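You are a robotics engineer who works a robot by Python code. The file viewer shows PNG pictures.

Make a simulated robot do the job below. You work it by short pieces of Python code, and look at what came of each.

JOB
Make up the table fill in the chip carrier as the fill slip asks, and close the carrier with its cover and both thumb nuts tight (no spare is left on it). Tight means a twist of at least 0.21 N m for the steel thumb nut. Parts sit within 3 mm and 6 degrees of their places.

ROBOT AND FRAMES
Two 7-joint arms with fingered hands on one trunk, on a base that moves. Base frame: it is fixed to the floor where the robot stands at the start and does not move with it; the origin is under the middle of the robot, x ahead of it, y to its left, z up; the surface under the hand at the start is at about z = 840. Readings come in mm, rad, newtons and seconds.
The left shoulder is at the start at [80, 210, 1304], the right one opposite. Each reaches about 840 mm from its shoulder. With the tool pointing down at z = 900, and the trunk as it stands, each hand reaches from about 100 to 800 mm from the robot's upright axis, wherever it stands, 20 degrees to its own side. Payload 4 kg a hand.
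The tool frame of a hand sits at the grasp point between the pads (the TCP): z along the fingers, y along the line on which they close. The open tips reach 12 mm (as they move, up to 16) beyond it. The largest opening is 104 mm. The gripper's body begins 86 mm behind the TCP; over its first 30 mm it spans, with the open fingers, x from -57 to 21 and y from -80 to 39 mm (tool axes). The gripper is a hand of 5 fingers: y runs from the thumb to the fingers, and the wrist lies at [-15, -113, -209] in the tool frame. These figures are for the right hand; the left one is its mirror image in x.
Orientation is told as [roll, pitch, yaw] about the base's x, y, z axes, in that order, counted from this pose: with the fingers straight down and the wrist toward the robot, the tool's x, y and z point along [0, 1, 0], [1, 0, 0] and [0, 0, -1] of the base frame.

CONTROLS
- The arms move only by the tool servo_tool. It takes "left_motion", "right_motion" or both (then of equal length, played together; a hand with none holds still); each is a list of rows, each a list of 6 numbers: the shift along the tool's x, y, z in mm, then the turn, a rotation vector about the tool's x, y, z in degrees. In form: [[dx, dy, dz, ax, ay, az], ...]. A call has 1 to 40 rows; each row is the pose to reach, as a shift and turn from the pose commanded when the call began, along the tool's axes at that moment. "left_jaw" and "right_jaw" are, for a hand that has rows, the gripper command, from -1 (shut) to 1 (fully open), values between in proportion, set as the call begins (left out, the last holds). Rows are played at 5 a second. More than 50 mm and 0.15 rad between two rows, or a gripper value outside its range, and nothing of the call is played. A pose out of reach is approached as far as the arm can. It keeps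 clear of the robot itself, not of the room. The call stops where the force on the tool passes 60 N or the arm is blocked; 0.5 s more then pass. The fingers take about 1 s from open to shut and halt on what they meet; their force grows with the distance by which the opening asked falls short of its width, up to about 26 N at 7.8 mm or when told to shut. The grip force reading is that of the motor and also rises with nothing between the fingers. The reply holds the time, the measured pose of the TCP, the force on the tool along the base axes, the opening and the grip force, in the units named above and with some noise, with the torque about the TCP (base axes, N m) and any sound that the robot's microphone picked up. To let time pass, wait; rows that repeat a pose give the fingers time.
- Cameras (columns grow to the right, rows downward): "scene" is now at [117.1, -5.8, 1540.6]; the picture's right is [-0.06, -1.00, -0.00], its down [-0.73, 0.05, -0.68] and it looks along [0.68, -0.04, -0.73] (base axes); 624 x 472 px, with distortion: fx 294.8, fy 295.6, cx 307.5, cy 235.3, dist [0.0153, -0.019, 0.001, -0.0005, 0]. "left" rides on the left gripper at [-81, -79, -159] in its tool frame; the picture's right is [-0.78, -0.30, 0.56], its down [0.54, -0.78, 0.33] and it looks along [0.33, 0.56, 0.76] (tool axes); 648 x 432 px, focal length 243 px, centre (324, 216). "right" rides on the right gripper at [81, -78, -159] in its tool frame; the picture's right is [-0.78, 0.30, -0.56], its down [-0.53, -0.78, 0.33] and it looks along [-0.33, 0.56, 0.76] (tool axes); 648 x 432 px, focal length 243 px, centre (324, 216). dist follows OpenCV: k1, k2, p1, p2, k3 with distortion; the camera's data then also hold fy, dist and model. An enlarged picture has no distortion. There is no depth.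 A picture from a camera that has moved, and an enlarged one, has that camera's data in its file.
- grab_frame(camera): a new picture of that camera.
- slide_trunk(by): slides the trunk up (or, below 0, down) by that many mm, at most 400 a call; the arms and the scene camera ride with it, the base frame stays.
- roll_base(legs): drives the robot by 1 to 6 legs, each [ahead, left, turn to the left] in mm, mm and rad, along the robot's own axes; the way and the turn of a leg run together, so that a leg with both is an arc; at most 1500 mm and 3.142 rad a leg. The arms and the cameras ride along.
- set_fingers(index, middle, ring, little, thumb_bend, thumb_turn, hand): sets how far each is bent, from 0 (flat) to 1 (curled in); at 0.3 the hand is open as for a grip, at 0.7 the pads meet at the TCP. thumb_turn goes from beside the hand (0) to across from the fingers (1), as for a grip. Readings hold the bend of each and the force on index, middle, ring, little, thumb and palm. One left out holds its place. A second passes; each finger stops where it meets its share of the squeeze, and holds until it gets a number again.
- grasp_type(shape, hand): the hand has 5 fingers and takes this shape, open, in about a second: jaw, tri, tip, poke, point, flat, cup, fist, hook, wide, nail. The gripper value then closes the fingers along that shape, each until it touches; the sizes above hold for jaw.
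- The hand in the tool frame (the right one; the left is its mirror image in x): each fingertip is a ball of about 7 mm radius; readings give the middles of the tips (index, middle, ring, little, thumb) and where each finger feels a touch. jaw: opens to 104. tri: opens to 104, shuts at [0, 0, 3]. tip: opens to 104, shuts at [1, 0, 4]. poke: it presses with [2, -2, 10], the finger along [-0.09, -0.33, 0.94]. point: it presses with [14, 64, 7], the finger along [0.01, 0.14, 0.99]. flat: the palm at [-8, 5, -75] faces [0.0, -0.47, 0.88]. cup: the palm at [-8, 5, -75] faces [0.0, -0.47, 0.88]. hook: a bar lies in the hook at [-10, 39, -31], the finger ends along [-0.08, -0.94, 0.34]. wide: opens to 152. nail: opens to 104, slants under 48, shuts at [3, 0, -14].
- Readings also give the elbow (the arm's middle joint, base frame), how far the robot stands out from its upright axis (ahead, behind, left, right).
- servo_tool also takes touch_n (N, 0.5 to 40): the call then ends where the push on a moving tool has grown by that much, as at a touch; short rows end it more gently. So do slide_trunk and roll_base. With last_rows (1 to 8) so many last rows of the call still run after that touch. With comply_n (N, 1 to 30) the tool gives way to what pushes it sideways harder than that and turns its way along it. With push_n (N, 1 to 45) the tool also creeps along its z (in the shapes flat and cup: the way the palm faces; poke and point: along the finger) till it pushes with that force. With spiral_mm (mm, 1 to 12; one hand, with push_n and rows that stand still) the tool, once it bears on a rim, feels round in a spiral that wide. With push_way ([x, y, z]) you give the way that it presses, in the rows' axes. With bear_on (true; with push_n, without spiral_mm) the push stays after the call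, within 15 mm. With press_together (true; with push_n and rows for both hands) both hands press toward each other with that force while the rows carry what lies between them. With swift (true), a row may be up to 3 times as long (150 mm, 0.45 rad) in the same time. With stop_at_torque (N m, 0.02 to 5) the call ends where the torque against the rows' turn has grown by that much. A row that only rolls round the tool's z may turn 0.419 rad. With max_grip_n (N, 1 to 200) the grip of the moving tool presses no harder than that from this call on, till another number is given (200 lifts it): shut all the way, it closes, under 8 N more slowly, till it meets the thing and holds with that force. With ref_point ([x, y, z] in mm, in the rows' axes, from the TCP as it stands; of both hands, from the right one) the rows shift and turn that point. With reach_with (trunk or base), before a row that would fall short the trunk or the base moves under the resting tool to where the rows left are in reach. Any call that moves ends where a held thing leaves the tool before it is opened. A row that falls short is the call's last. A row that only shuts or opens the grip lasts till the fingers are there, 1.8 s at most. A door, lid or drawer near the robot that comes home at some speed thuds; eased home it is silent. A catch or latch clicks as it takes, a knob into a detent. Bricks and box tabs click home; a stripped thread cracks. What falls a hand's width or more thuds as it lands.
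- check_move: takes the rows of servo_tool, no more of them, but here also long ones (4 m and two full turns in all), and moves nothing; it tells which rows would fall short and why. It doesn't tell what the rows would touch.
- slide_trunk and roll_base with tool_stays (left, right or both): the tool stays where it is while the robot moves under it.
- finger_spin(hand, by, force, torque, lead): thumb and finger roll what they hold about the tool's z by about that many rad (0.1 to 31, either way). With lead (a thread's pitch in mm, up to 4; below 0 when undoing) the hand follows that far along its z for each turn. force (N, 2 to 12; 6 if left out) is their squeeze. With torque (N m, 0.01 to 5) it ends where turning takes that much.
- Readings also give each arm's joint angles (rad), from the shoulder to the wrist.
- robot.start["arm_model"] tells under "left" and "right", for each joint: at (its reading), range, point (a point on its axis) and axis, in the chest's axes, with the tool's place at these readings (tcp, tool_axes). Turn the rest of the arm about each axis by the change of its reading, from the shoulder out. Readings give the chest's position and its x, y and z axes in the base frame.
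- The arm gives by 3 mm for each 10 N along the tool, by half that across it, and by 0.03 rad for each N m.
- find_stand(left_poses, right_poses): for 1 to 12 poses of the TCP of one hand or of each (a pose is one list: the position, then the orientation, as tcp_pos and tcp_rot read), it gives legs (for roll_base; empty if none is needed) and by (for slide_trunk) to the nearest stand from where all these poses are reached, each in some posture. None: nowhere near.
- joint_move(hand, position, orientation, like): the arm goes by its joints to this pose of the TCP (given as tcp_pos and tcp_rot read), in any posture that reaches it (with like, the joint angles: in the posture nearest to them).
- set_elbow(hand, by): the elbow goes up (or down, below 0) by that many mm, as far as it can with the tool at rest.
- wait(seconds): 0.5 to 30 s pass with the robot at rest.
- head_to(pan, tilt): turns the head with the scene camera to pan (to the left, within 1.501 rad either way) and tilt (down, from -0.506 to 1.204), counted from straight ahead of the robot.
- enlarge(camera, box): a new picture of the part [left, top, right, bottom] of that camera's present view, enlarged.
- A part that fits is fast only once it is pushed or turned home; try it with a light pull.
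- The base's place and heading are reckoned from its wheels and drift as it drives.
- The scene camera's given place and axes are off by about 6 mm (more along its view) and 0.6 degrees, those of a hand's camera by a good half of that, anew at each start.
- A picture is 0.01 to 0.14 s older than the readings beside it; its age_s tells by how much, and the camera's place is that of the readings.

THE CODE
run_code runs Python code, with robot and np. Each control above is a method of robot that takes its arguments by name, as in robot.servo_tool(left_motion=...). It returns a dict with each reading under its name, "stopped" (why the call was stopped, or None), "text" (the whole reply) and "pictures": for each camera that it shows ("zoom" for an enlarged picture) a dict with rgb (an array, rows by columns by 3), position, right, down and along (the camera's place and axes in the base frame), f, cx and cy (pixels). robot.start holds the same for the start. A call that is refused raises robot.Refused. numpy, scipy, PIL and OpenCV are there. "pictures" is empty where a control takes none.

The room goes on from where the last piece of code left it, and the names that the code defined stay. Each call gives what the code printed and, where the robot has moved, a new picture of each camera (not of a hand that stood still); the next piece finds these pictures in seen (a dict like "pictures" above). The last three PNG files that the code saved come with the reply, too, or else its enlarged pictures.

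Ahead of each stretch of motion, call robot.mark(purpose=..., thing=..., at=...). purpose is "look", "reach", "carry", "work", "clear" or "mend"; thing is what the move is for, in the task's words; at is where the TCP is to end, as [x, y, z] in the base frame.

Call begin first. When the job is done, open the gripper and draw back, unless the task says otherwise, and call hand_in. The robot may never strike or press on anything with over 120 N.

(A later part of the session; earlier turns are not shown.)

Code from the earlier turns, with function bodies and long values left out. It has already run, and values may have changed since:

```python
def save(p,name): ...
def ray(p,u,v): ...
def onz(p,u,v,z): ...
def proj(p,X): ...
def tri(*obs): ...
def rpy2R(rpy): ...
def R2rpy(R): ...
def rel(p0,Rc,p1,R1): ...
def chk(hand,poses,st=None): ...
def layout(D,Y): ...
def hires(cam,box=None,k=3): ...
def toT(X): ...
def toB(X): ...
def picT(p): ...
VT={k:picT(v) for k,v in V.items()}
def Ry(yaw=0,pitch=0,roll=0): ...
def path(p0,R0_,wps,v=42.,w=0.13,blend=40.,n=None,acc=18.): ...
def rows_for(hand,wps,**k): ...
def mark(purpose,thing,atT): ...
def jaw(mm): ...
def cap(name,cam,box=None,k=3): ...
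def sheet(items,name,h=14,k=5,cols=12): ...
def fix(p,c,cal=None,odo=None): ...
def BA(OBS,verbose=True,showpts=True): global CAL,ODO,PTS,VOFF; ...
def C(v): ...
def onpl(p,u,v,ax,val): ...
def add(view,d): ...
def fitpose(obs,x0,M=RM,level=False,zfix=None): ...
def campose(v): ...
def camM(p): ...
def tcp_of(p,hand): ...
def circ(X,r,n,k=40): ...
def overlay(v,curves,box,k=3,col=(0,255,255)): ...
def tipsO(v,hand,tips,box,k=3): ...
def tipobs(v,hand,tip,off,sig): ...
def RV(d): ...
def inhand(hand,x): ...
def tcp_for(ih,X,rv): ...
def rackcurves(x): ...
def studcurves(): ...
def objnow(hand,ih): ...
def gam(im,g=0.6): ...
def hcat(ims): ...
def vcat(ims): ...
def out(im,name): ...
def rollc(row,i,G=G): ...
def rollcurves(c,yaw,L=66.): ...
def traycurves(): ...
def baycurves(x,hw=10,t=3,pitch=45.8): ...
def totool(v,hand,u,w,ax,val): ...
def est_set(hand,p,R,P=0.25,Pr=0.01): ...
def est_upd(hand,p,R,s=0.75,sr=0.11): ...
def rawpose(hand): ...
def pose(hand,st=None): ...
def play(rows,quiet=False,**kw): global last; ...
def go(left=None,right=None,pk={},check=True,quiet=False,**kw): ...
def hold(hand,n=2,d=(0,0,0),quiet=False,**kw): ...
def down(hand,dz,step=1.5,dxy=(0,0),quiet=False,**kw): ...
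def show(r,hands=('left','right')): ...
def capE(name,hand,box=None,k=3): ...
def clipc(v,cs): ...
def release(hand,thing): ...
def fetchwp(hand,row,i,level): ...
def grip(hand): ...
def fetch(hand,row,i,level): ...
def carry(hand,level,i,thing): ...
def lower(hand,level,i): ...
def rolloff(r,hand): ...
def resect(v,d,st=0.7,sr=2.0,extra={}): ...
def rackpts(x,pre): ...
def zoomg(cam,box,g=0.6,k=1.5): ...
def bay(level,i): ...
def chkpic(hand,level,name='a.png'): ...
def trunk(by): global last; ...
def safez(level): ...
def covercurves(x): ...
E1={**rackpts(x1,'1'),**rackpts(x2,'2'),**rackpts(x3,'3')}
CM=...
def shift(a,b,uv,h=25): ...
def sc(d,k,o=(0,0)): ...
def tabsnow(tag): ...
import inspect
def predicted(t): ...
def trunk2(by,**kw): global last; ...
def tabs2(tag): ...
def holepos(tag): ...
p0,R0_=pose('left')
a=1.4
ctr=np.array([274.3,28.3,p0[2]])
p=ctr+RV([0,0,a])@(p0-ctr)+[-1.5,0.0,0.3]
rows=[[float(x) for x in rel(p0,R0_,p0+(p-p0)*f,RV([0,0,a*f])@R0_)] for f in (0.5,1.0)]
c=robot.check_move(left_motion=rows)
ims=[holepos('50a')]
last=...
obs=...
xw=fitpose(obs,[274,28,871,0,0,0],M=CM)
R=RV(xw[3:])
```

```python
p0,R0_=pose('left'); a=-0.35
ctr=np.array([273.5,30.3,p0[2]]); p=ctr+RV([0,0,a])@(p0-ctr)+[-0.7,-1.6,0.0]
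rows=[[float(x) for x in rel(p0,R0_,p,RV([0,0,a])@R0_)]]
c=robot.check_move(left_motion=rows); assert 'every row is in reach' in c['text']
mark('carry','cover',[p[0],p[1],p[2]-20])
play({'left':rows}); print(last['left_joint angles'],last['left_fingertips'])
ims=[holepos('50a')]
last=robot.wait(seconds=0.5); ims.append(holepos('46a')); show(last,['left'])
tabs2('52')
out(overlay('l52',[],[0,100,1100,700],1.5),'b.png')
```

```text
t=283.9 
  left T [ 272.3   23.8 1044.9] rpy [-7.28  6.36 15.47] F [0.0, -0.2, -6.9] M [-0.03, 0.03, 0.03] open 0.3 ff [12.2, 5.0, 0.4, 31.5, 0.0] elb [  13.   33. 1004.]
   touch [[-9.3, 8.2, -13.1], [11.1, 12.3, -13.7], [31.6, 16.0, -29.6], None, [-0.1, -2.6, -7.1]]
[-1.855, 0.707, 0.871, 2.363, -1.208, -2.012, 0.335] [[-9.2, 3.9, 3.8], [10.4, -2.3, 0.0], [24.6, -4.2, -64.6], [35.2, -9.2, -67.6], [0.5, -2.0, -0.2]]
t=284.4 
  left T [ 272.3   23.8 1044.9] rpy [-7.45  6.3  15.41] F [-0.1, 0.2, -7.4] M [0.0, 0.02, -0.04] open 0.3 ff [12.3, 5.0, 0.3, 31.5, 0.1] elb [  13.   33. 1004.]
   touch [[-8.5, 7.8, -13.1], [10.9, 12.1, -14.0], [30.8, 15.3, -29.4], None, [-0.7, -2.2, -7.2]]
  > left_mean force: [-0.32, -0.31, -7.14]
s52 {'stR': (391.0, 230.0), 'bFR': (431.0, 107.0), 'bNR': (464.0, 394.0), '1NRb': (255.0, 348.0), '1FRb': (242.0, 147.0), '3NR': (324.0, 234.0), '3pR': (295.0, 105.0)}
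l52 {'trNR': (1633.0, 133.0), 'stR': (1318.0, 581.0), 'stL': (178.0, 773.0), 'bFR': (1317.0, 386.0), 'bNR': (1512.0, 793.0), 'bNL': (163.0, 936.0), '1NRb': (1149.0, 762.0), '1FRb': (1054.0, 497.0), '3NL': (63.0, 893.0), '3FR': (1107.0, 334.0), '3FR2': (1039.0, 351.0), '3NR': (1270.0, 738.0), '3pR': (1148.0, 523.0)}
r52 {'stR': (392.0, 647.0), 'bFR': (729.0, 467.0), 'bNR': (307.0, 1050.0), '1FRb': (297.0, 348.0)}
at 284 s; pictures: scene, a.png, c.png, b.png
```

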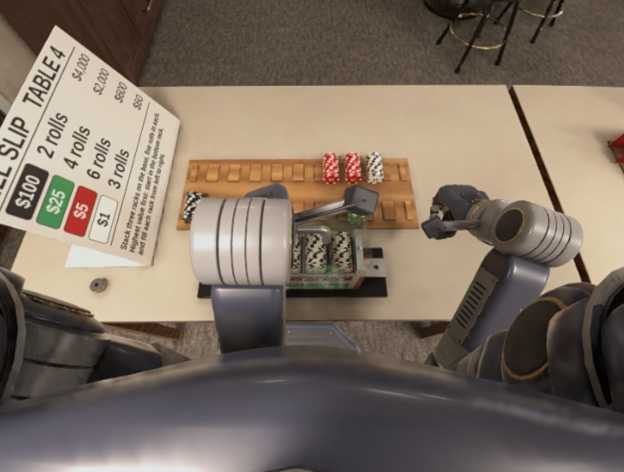

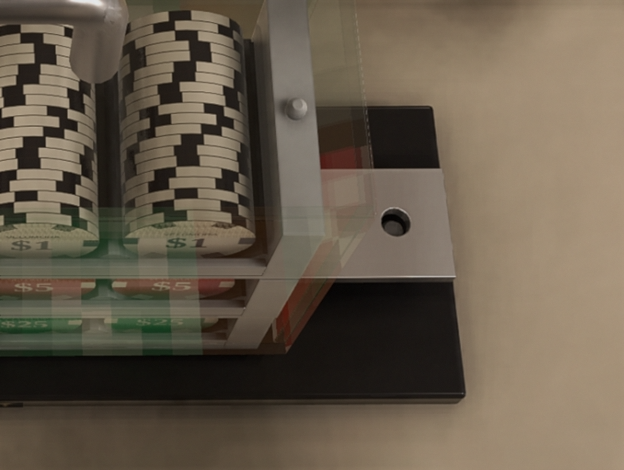

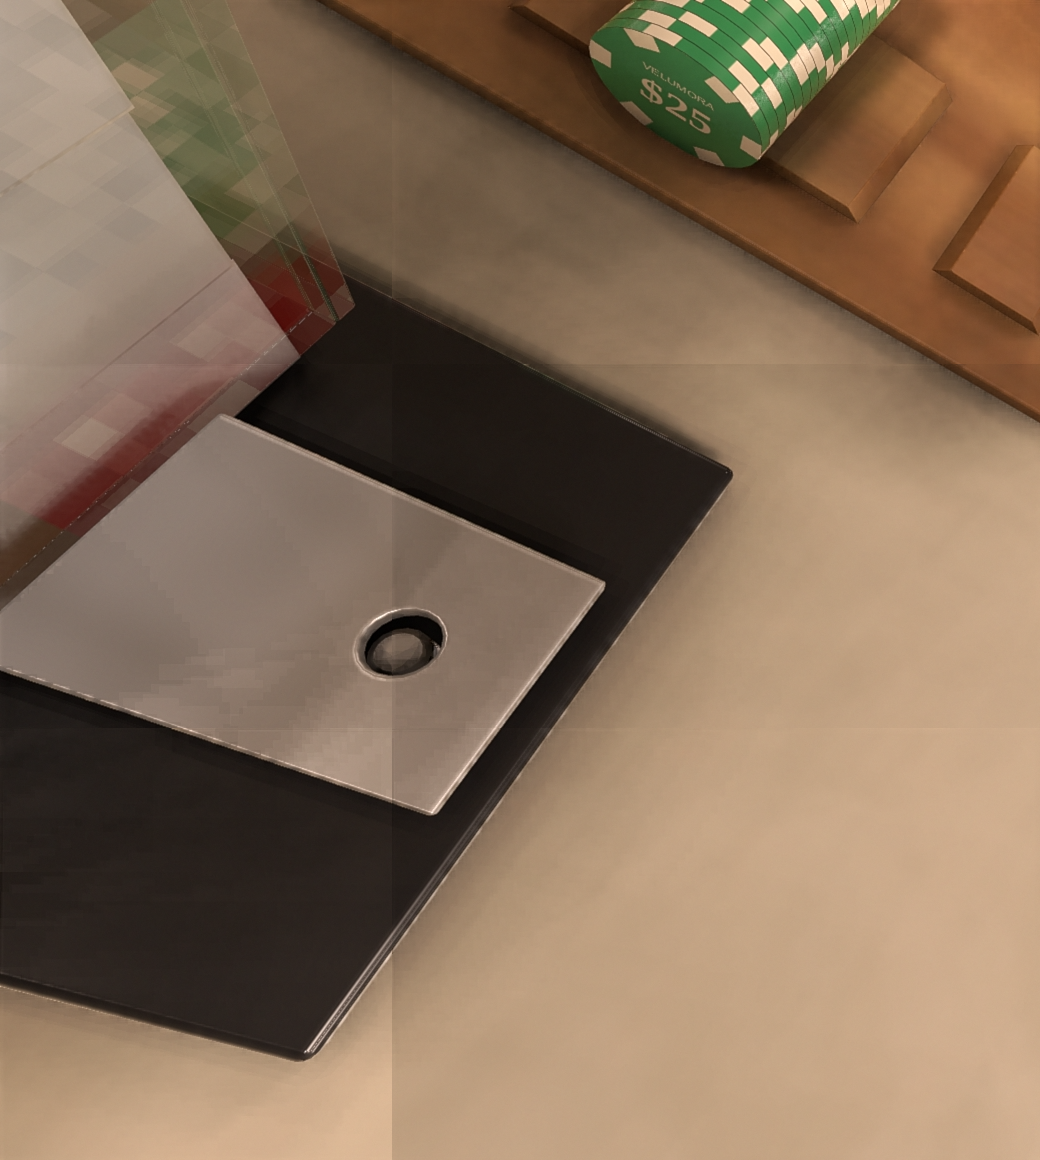

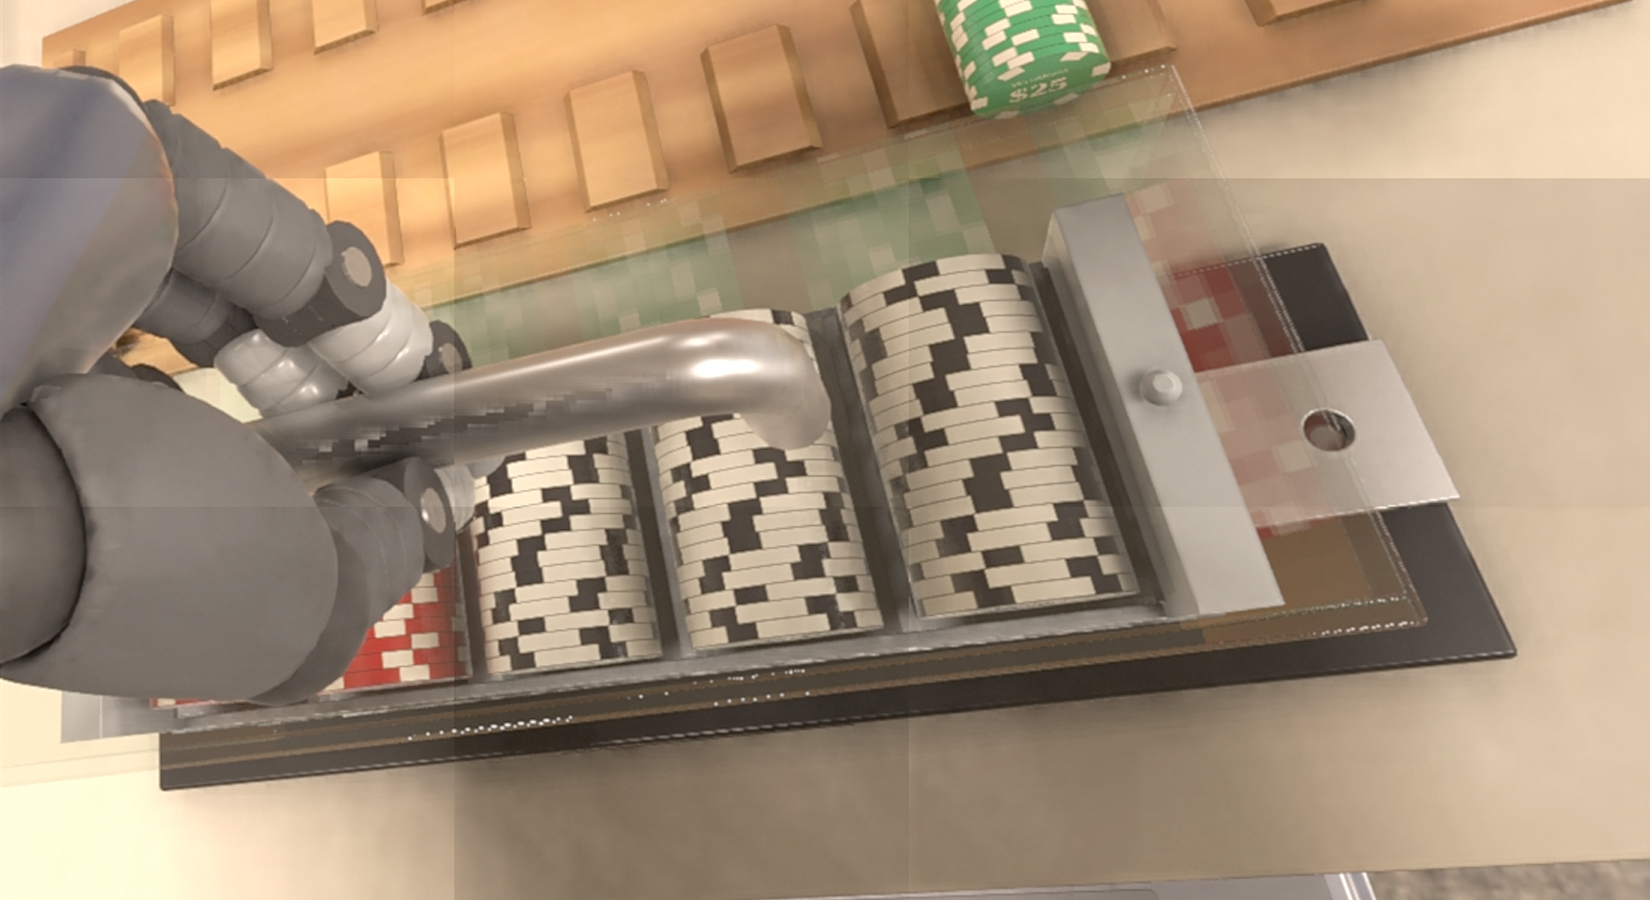

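```python
trunk2(-22,touch_n=10)
print(last['left_fingertips'],last['text'][-200:])
tabs2('53')
out(overlay('l53',[],[0,100,1100,700],1.5),'b.png')
```

```text
t=286.2 
  left T [ 270.3   25.5 1023.5] rpy [-7.51  6.19 15.41] F [-0.8, 1.3, -4.1] M [0.01, 0.02, -0.01] open 0.3 ff [11.8, 4.5, 0.3, 32.5, 0.1] elb [ 15.  36. 984.]
   touch [[-9.0, 8.1, -12.4], [11.5, 12.4, -14.5], [31.5, 15.1, -28.4], None, [0.1, -2.3, -6.8]]
  right T [ 345.7 -259.2  916.1] rpy [ 0.11 -0.06  0.06] F [-0.7, 0.4, -1.7] M [0.0, -0.01, -0.02] open 25.2 ff [9.2, 0.0, 0.0, 9.4, 0.1] elb [  20. -180.  928.]
   touch [[-0.6, 14.7, 4.4], None, None, None, [1.1, -14.4, 3.1]]
[315.1, 29.8, 1221.2] None
[[-9.2, 3.9, 3.8], [10.4, -2.3, 0.0], [24.6, -4.2, -64.6], [35.2, -9.2, -67.6], [0.5, -2.0, -0.2]] 73]
stands out: [389.0, 270.0, 296.0, 318.0]
chest position: [315.1, 29.8, 1221.2]
chest axes: [[0.9976, -0.0697, -0.001], [0.0697, 0.9976, 0.0003], [0.0009, -0.0003, 1.0]]
head pan, tilt: [0.0, 1.15]
s53 {'stR': (405.0, 211.0), 'bFR': (445.0, 85.0), 'bNR': (481.0, 380.0), '1NRb': (265.0, 332.0), '1FRb': (250.0, 126.0), '3NR': (339.0, 210.0), '3pR': (309.0, 76.0)}
l53 {'trNR': (1679.0, 97.0), 'stR': (1345.0, 570.0), 'stL': (141.0, 772.0), 'bFR': (1341.0, 364.0), 'bNR': (1553.0, 797.0), 'bNL': (126.0, 942.0), '1NRb': (1162.0, 763.0), '1FRb': (1061.0, 482.0), '3FR': (1124.0, 294.0), '3FR2': (1049.0, 313.0), '3NR': (1306.0, 735.0), '3pR': (1170.0, 498.0)}
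r53 {'stR': (371.0, 635.0), 'bFR': (741.0, 444.0), 'bNR': (275.0, 1086.0), '1FRb': (269.0, 309.0)}
at 286 s; pictures: scene, right, left, a.png, c.png, b.png
```

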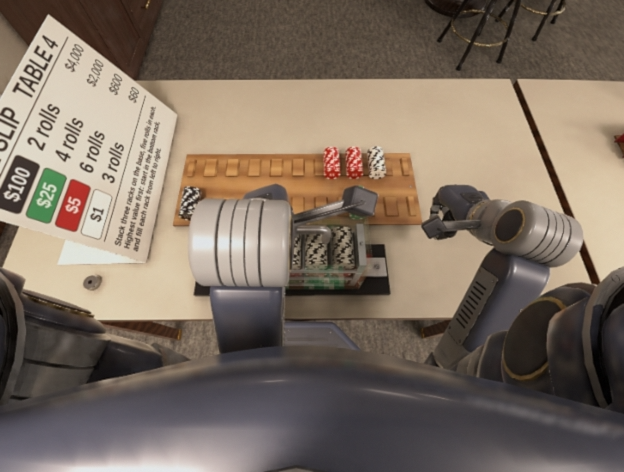

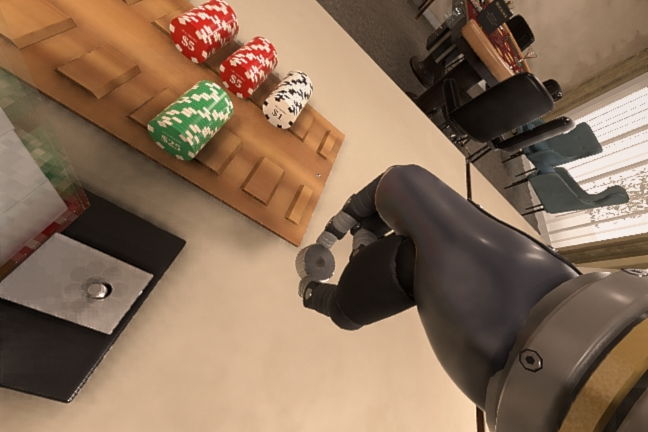

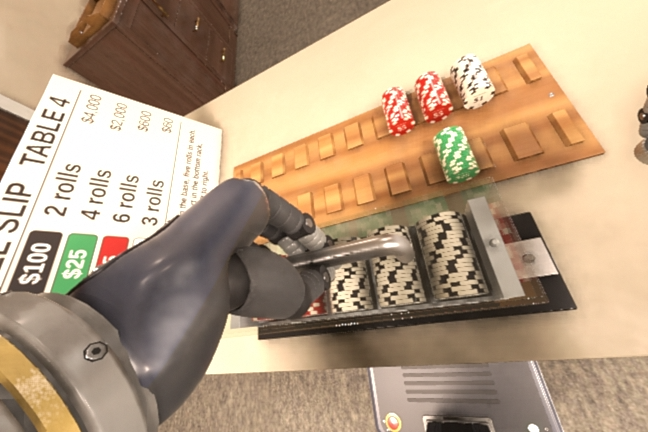

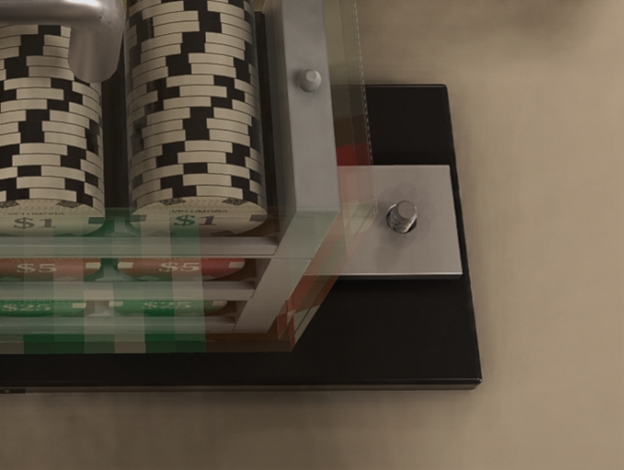

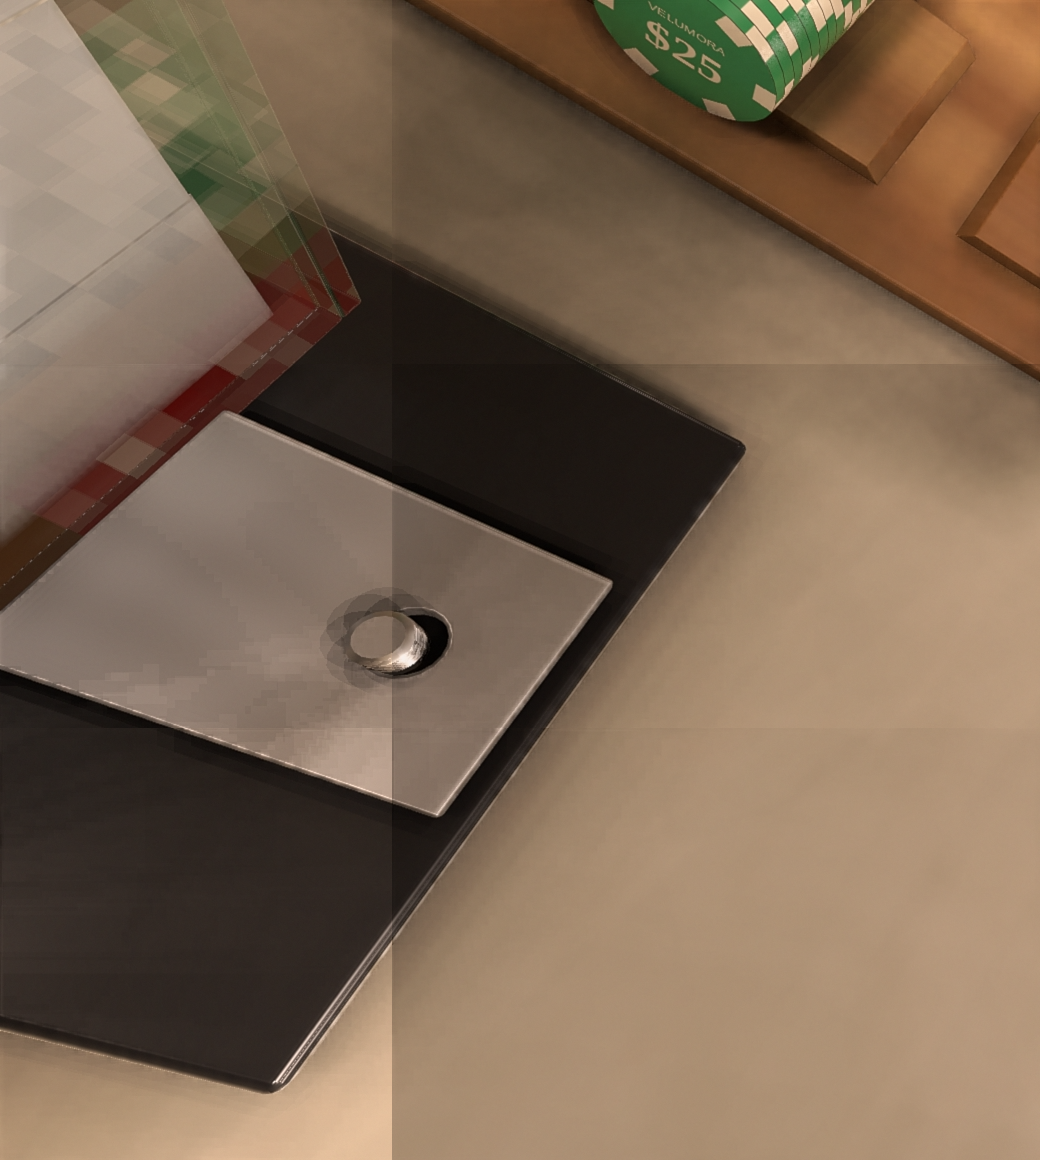

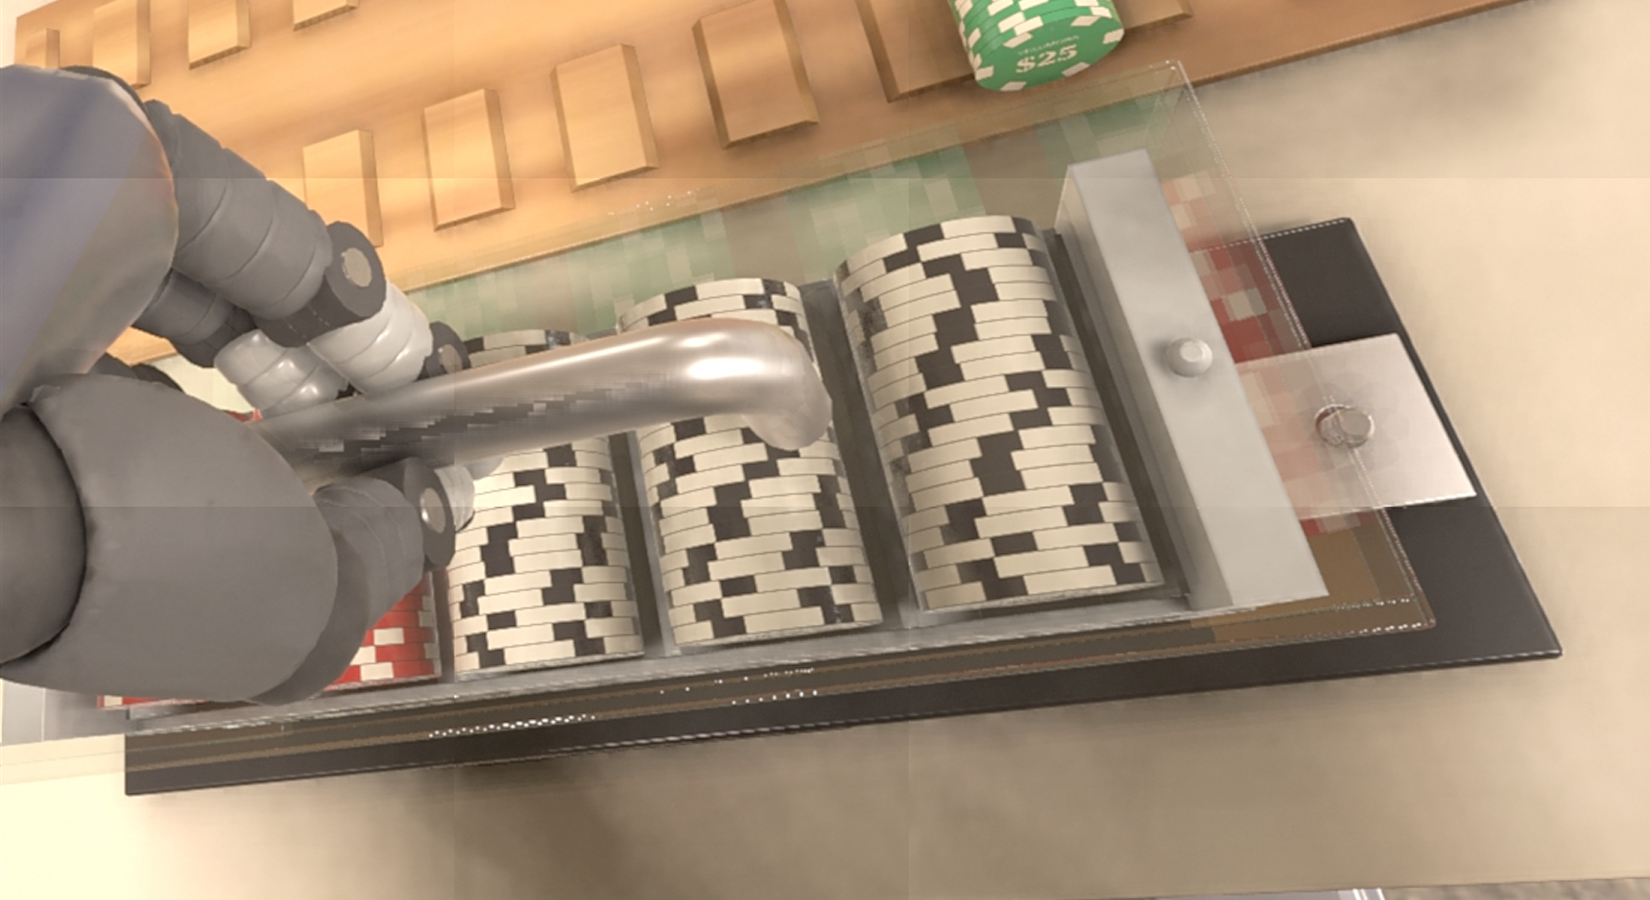

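```python
cap('s54','scene',[40,230,170,310],6); save(VT['s54'],'a.png')
cap('s54b','scene',[0,0,260,330],3); save(VT['s54b'],'b.png')
print(VT['s54']['rgb'].shape)
N0=np.array([245,402,852.])
ims=[]
for v in ('l2','l28','l29','l40'):
    if v in VT:
        u=proj(C(v),N0[None])[0]; print(v,u.round(1),VT[v]['position'].round(0), v in VOFF)
        u=u.round().astype(int)
        ims.append(overlay(v,[circ(N0,15,[0,0,1])],np.array([u[0]-50,u[1]-50,u[0]+50,u[1]+50]),4))
out(hcat(ims),'c.png')
print(proj(C('s54'),N0[None]))
```

```text
(480, 780, 3)
l2 [ 330.6 1172.4] [ 239.  189. 1169.] True
l28 [153.9 755.5] [ 196.  -55. 1346.] True
l29 [ 70.4 642.6] [ 218.  -55. 1343.] True
l40 [ 70.2 638.9] [ 218.  -55. 1343.] False
[[424.73 311.96]]
at 286 s; pictures: a.png, b.png, c.png
```

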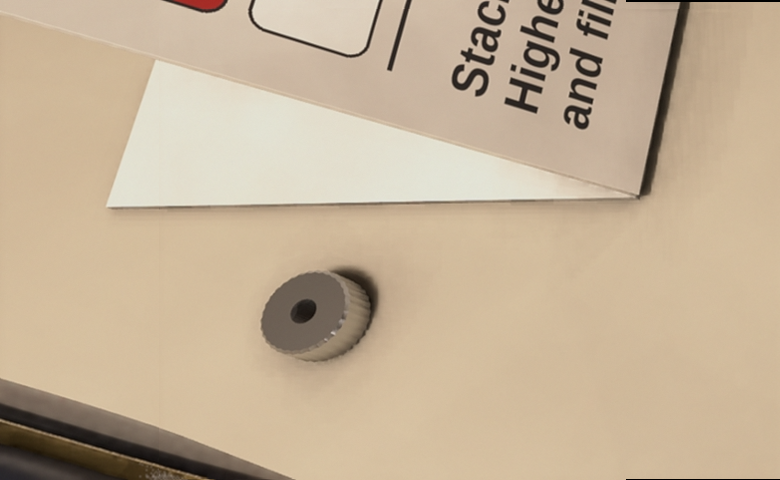

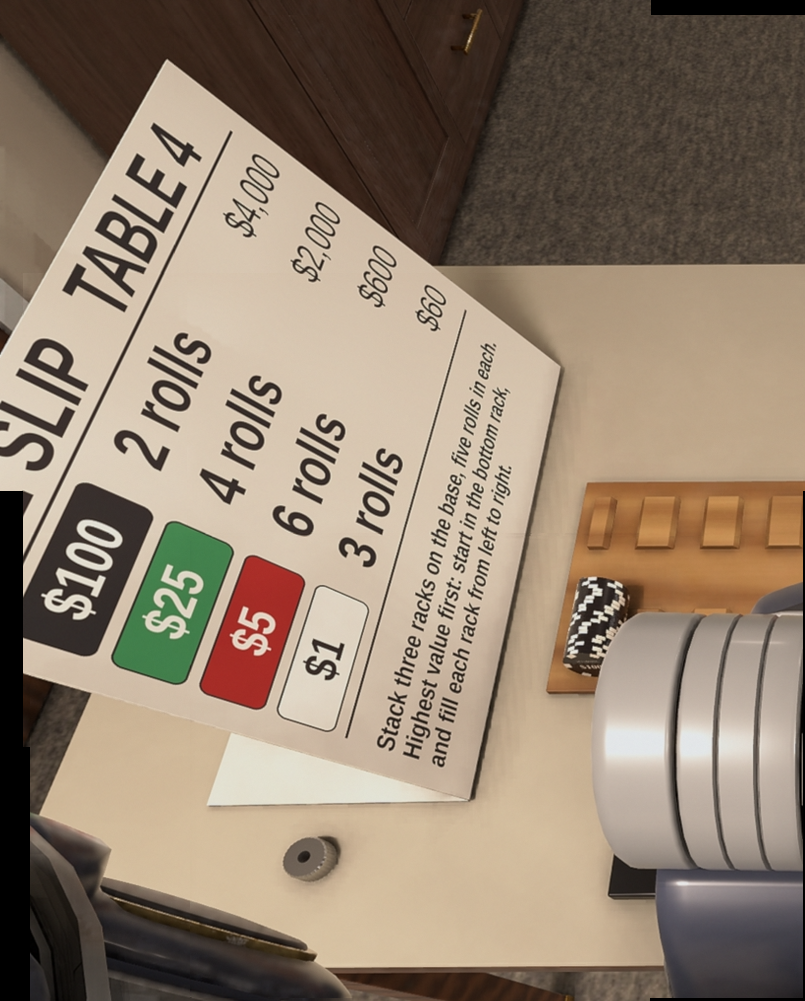

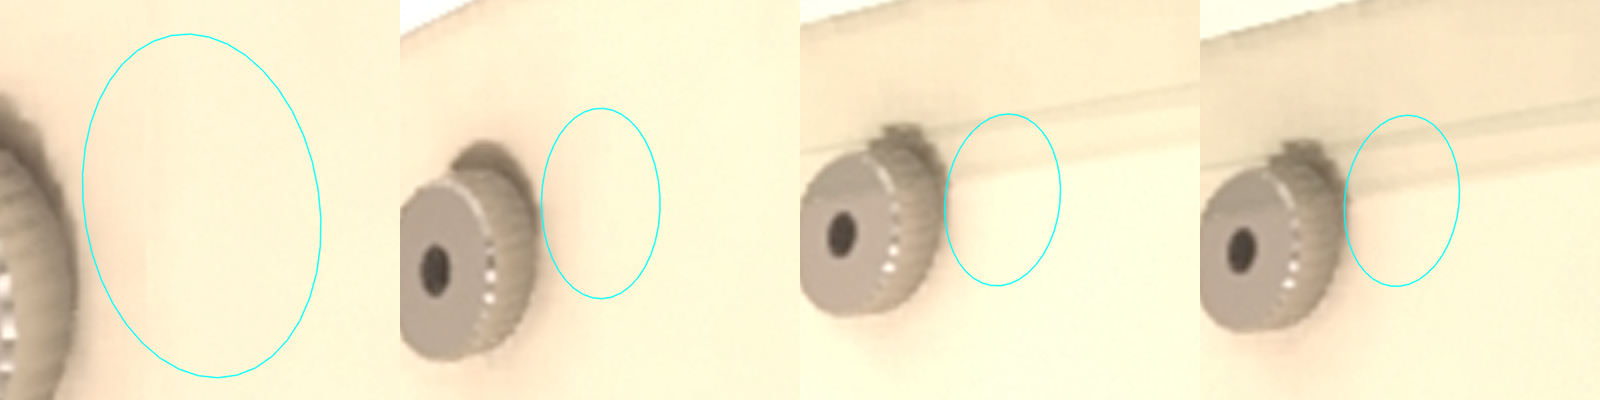

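```python
o=[(C('s54'),303,311),(C('l28'),104+36/4,706+271/4),(C('l29'),20+42/4,593+235/4),(C('l2'),256,1200)]
print(tri(*o))
for a in o: print(onz(*a,852.3))
for n,(u,v) in dict(baseNL=(107,207),baseNR=(641,196)).items(): print(n,onz(C('s54'),u,v,842))
print('far foot',onz(C('s54b'),560,367,842), 'near foot',onz(C('s54b'),471,799,842))
# board's near side edge & far top corner on planes x=const
```

```text
(array([244.3, 441.4, 855.6]), [0.1, 0.9, 0.6, 1.0])
[245.26 443.86 852.3 ]
[244.02 445.74 852.3 ]
[243.99 444.19 852.3 ]
[245.28 443.8  852.3 ]
baseNL [286.14 533.29 842.  ]
baseNR [290.29 342.26 842.  ]
far foot [710.66 350.59 842.  ] near foot [291.05 341.73 842.  ]
at 286 s; pictures: none, as the robot has not moved
```

```python
for u,v in ((235,735),(25,678)): print(onpl(C('s54b'),u,v,0,288))
NL=np.array([244.7,444.2,852.5])
p0,R0_=pose('left'); print(p0,np.degrees(R2rpy(R0_)), pose('right')[0])
def chk(hand,wps,pk={}):
    p0,R0_=pose(hand); rows=[[float(x) for x in rel(p0,R0_,a,b)] for a,b in path(p0,R0_,wps,**pk)]
    c=robot.check_move(**{hand+'_motion':rows}); print(hand,len(rows),c['text'][:420].split('\n')[0]); return rows
for yw in (70,80,90):
    wl=[(p0+[4,0,55],R0_,20),([285,140,1080],Ry(25),60),([250,340,990],Ry(yw),50),([244.7,444.2,915],Ry(yw),25),([244.7,444.2,880],Ry(yw))]
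    chk('left',wl); chk('left',wl+[([244.7,444.2,852.5],Ry(yw))])
chk('right',[([290,-165,900],Ry(0)),([275.6,-145.8,890],Ry(0)),([275.6,-145.8,870],Ry(0)),([275.6,-145.8,870],Ry(-20)),([275.6,-145.8,870],Ry(20))])
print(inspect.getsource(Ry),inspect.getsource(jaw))
```

```text
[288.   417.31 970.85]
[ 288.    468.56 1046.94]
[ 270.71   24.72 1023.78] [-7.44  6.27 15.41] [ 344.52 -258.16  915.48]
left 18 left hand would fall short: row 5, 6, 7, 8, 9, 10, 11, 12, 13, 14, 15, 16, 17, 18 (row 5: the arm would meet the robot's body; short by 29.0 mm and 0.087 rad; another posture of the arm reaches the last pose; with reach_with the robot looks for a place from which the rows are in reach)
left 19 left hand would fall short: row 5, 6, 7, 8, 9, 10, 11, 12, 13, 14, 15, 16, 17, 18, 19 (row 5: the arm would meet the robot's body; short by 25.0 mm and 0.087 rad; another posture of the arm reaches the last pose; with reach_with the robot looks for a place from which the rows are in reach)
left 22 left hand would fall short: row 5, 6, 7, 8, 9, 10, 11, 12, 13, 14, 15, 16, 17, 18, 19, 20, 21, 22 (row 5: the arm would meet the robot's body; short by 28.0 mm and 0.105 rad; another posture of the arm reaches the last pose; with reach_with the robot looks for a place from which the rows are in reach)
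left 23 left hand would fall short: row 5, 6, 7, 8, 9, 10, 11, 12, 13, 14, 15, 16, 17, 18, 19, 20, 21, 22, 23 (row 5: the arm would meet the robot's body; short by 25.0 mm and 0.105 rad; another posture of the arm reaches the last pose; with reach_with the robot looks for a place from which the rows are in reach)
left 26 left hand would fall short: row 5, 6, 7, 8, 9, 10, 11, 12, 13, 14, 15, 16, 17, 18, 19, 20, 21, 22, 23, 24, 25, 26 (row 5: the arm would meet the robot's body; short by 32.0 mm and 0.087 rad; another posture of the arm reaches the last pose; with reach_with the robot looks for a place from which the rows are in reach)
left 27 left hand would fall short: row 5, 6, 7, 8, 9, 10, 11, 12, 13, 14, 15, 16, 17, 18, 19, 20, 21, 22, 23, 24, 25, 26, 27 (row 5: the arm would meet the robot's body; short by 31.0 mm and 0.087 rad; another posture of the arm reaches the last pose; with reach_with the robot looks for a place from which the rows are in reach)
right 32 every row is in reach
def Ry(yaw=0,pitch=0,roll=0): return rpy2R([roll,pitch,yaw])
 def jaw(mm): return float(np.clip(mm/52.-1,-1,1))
at 286 s; pictures: scene
```

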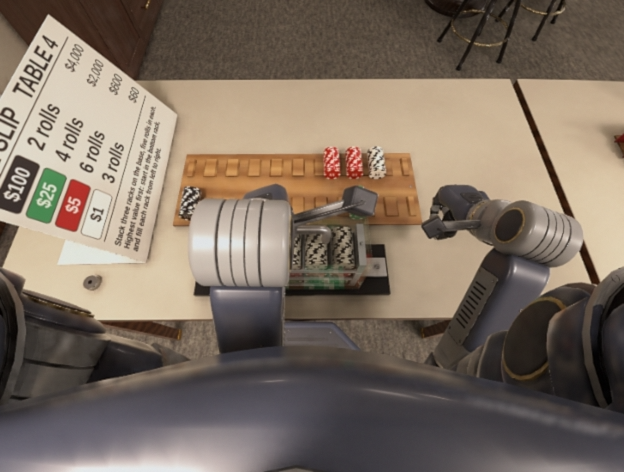

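```python
Rd=lambda y,p=0,r=0: Ry(np.radians(y),np.radians(p),np.radians(r))
for yw in (70,85):
  for xm in (285,320,350):
    wl=[(p0+[4,0,55],R0_,20),([xm,140,1080],Rd(22),60),([255,340,990],Rd(yw),50),([244.7,444.2,915],Rd(yw),25),([244.7,444.2,880],Rd(yw))]
    print(yw,xm); chk('left',wl+[([244.7,444.2,852.5],Rd(yw))])
chk('right',[([290,-165,900],Rd(0)),([275.6,-145.8,890],Rd(0)),([275.6,-145.8,870],Rd(0)),([275.6,-145.8,870],Rd(-20)),([275.6,-145.8,870],Rd(20))])
```

```text
70 285
left 17 left hand would fall short: row 6, 7, 8, 9, 10, 11, 12, 13, 14, 15, 16, 17 (row 6: the arm would meet the robot's body; short by 34.0 mm and 0.105 rad; another posture of the arm reaches the last pose; with reach_with the robot looks for a place from which the rows are in reach)
70 320
left 17 left hand would fall short: row 7, 8, 9, 10, 11, 12, 13, 14, 15, 16, 17 (row 7: the arm would meet the robot's body; short by 16.0 mm and 0.052 rad; another posture of the arm reaches the last pose; with reach_with the robot looks for a place from which the rows are in reach)
70 350
left 17 left hand would fall short: row 8, 9, 10, 11, 12, 13, 14, 15, 16, 17 (row 8: the arm would meet the robot's body; short by 6.0 mm and 0.017 rad; another posture of the arm reaches the last pose; with reach_with the robot looks for a place from which the rows are in reach)
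85 285
left 19 left hand would fall short: row 6, 7, 8, 9, 10, 11, 12, 13, 14, 15, 16, 17, 18, 19 (row 6: the arm would meet the robot's body; short by 22.0 mm and 0.087 rad; another posture of the arm reaches the last pose; with reach_with the robot looks for a place from which the rows are in reach)
85 320
left 19 left hand would fall short: row 8, 9, 10, 11, 12, 13, 14, 15, 16, 17, 18, 19 (row 8: the arm would meet the robot's body; short by 5.0 mm and 0.017 rad; another posture of the arm reaches the last pose; with reach_with the robot looks for a place from which the rows are in reach)
85 350
left 19 every row is in reach
right 13 every row is in reach
at 286 s; pictures: scene
```

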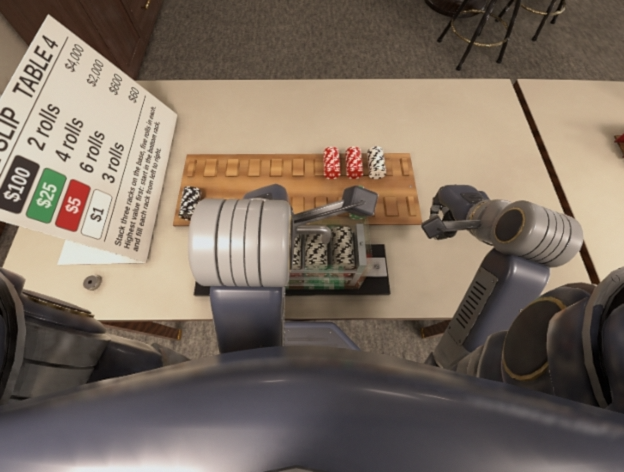

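```python
def chk2(hand,wps,step=1):
    p0,R0_=pose(hand); P=path(p0,R0_,wps,v=70,w=0.25,acc=70); rows=[[float(x) for x in rel(p0,R0_,a,b)] for a,b in P]
    c=robot.check_move(**{hand+'_motion':rows}); print(hand,len(rows),c['text'][:420].split('\n')[0]); return P
for yw in (80,90):
  for xm in (350,370):
    wl=[(p0+[4,0,55],R0_,20),([xm,140,1080],Rd(25),60),([255,345,990],Rd(yw),50),([244.7,444.2,915],Rd(yw),25),([244.7,444.2,852.5],Rd(yw),1)]
    wl2=[([244.7,440,900],Rd(yw),25),([258,340,915],Rd(yw-10),40),([272,240,905],Rd(0),30),([272,203,892],Rd(0),5),([272,203,868],Rd(0),1),([272,203,868],Rd(15),1),([272,203,868],Rd(-20),1),([272,260,930],Rd(0))]
    print(yw,xm); chk('left',wl[:-1]+[([244.7,444.2,880],Rd(yw))]); P=chk2('left',wl+wl2)
```

```text
80 350
left 18 left hand would fall short: row 10, 11, 12, 13, 14, 15, 16, 17, 18 (row 10: the arm would meet the robot's body; short by 6.0 mm and 0.017 rad; another posture of the arm reaches the last pose; with reach_with the robot looks for a place from which the rows are in reach)
left 22 left hand would fall short: row 5, 6, 7, 8, 9, 10, 11, 12, 13, 14, 15, 16, 17, 18, 19, 20, 21, 22 (row 5: the arm would meet the robot's body; short by 5.0 mm and 0.017 rad; the last pose is in reach with the trunk moved by 50.0 mm; with reach_with the robot looks for a place from which the rows are in reach)
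80 370
left 18 left hand would fall short: row 12, 13, 14, 15, 16, 17, 18 (row 12: the arm would meet the robot's body; short by 27.0 mm and 0.105 rad; another posture of the arm reaches the last pose; with reach_with the robot looks for a place from which the rows are in reach)
left 23 left hand would fall short: row 6, 7, 8, 9, 10, 11, 12, 13, 14, 15, 16, 17, 18, 19, 20, 21, 22, 23 (row 6: the arm would meet the robot's body; short by 7.0 mm and 0.017 rad; the last pose is in reach with the trunk moved by 50.0 mm; with reach_with the robot looks for a place from which the rows are in reach)
90 350
left 19 every row is in reach
left 24 left hand would fall short: row 15, 16, 17, 18, 19, 20, 21, 22, 23, 24 (row 15: the arm would meet the robot's body; short by 19.0 mm and 0.262 rad; the last pose is in reach with the trunk moved by 50.0 mm; with reach_with the robot looks for a place from which the rows are in reach)
90 370
left 19 every row is in reach
left 24 left hand would fall short: row 15, 16, 17, 18, 19, 20, 21, 22, 23, 24 (row 15: the arm would meet the robot's body; short by 19.0 mm and 0.262 rad; the last pose is in reach with the trunk moved by 50.0 mm; with reach_with the robot looks for a place from which the rows are in reach)
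at 286 s; pictures: scene
```

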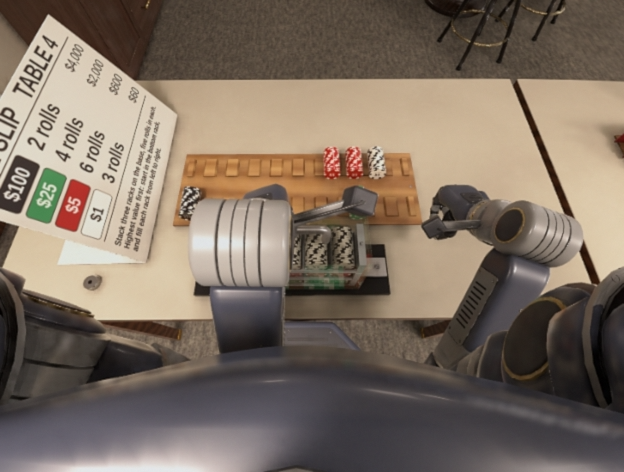

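```python
def lower(wps,dz): return [(np.array(w[0],float)-[0,0,dz],)+tuple(w[1:]) for w in wps]
for dz in (70,110,150):
 for yw in (80,90):
  for xm in (300,340):
    wl=[([xm,150,max(1080,1023+dz-25)],Rd(28),60),([255,345,990],Rd(yw),50),([244.7,444.2,915],Rd(yw),25),([244.7,444.2,852.5],Rd(yw),1)]
    wl2=[([244.7,440,900],Rd(yw),25),([262,340,915],Rd(yw-15),40),([274,240,905],Rd(0),30),([272,203,892],Rd(0),5),([272,203,868],Rd(0),1),([272,203,868],Rd(15),1),([272,203,868],Rd(-20),1),([272,260,930],Rd(0))]
    print(dz,yw,xm,end=' '); P=chk2('left',lower(wl+wl2,dz))
```

```text
70 80 300 left 21 left hand would fall short: row 3, 4, 5, 6, 7, 8, 9, 10, 11, 12, 13, 14, 15, 16, 17, 18, 19, 20, 21 (row 3: the arm would meet the robot's body; short by 55.0 mm and 0.209 rad; another posture of the arm reaches the last pose; with reach_with the robot looks for a place from which the rows are in reach)
70 80 340 left 21 left hand would fall short: row 12, 13, 14, 15, 16, 17, 18, 19, 20 (row 12: joint 3 at its end (1 is at the shoulder); short by 4.0 mm and 0.035 rad; another posture of the arm reaches the last pose; with reach_with the robot looks for a place from which the rows are in reach)
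70 90 300 left 23 left hand would fall short: row 3, 4, 5, 6, 7, 8, 9, 10, 11, 12, 13, 14, 15, 16, 17, 18, 19, 20, 21, 22, 23 (row 3: the arm would meet the robot's body; short by 33.0 mm and 0.14 rad; another posture of the arm reaches the last pose; with reach_with the robot looks for a place from which the rows are in reach)
70 90 340 left 23 left hand would fall short: row 14, 15, 16, 17, 18, 19, 20, 21, 22, 23 (row 14: joint 3 at its end (1 is at the shoulder); short by 11.0 mm and 0.122 rad; another posture of the arm reaches the last pose; with reach_with the robot looks for a place from which the rows are in reach)
110 80 300 left 21 left hand would fall short: row 3, 4, 5, 6, 7, 8, 9, 10, 11, 12, 13, 14, 15, 16, 17, 18, 19, 20, 21 (row 3: the arm would meet the robot's body; short by 46.0 mm and 0.157 rad; another posture of the arm reaches the last pose; with reach_with the robot looks for a place from which the rows are in reach)
110 80 340 left 21 left hand would fall short: row 4, 5, 6, 11, 12, 13, 14, 15, 16, 17, 18, 19, 20, 21 (row 4: joint 1, 6 at its end (1 is at the shoulder); short by 41.0 mm and 0.14 rad; another posture of the arm reaches the last pose; with reach_with the robot looks for a place from which the rows are in reach)
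110 90 300 left 23 left hand would fall short: row 3, 4, 5, 6, 7, 8, 9, 13, 14, 15, 16, 17, 18, 19, 20, 21, 22, 23 (row 3: joint 1, 6 at its end (1 is at the shoulder); short by 11.0 mm and 0.035 rad; another posture of the arm reaches the last pose; with reach_with the robot looks for a place from which the rows are in reach)
110 90 340 left 23 left hand would fall short: row 4, 13, 14, 15, 16, 17, 18, 19, 20, 21, 22, 23 (row 4: joint 1, 6 at its end (1 is at the shoulder); short by 11.0 mm and 0.035 rad; another posture of the arm reaches the last pose; with reach_with the robot looks for a place from which the rows are in reach)
150 80 300 left 21 left hand would fall short: row 3, 4, 5, 6, 7, 8, 9, 10, 11, 12, 13, 14, 15, 16, 17, 18, 19, 20, 21 (row 3: joint 1, 6 at its end (1 is at the shoulder); short by 44.0 mm and 0.157 rad; another posture of the arm reaches the last pose; with reach_with the robot looks for a place from which the rows are in reach)
150 80 340 left 22 left hand would fall short: row 4, 5, 6, 7, 8, 11, 12, 13, 14, 15, 16, 17, 18, 19, 20, 21, 22 (row 4: joint 1, 6 at its end (1 is at the shoulder); short by 46.0 mm and 0.157 rad; another posture of the arm reaches the last pose; with reach_with the robot looks for a place from which the rows are in reach)
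150 90 300 left 23 left hand would fall short: row 3, 4, 5, 6, 7, 8, 9, 10, 11, 12, 13, 14, 15, 16, 17, 18, 19, 20, 21, 22, 23 (row 3: joint 1, 6 at its end (1 is at the shoulder); short by 30.0 mm and 0.105 rad; another posture of the arm reaches the last pose; with reach_with the robot looks for a place from which the rows are in reach)
150 90 340 left 23 left hand would fall short: row 4, 5, 6, 7, 8, 9, 12, 13, 14, 15, 16, 17, 18, 19, 20, 21, 22, 23 (row 4: joint 1, 6 at its end (1 is at the shoulder); short by 32.0 mm and 0.122 rad; another posture of the arm reaches the last pose; with reach_with the robot looks for a place from which the rows are in reach)
at 286 s; pictures: scene
```

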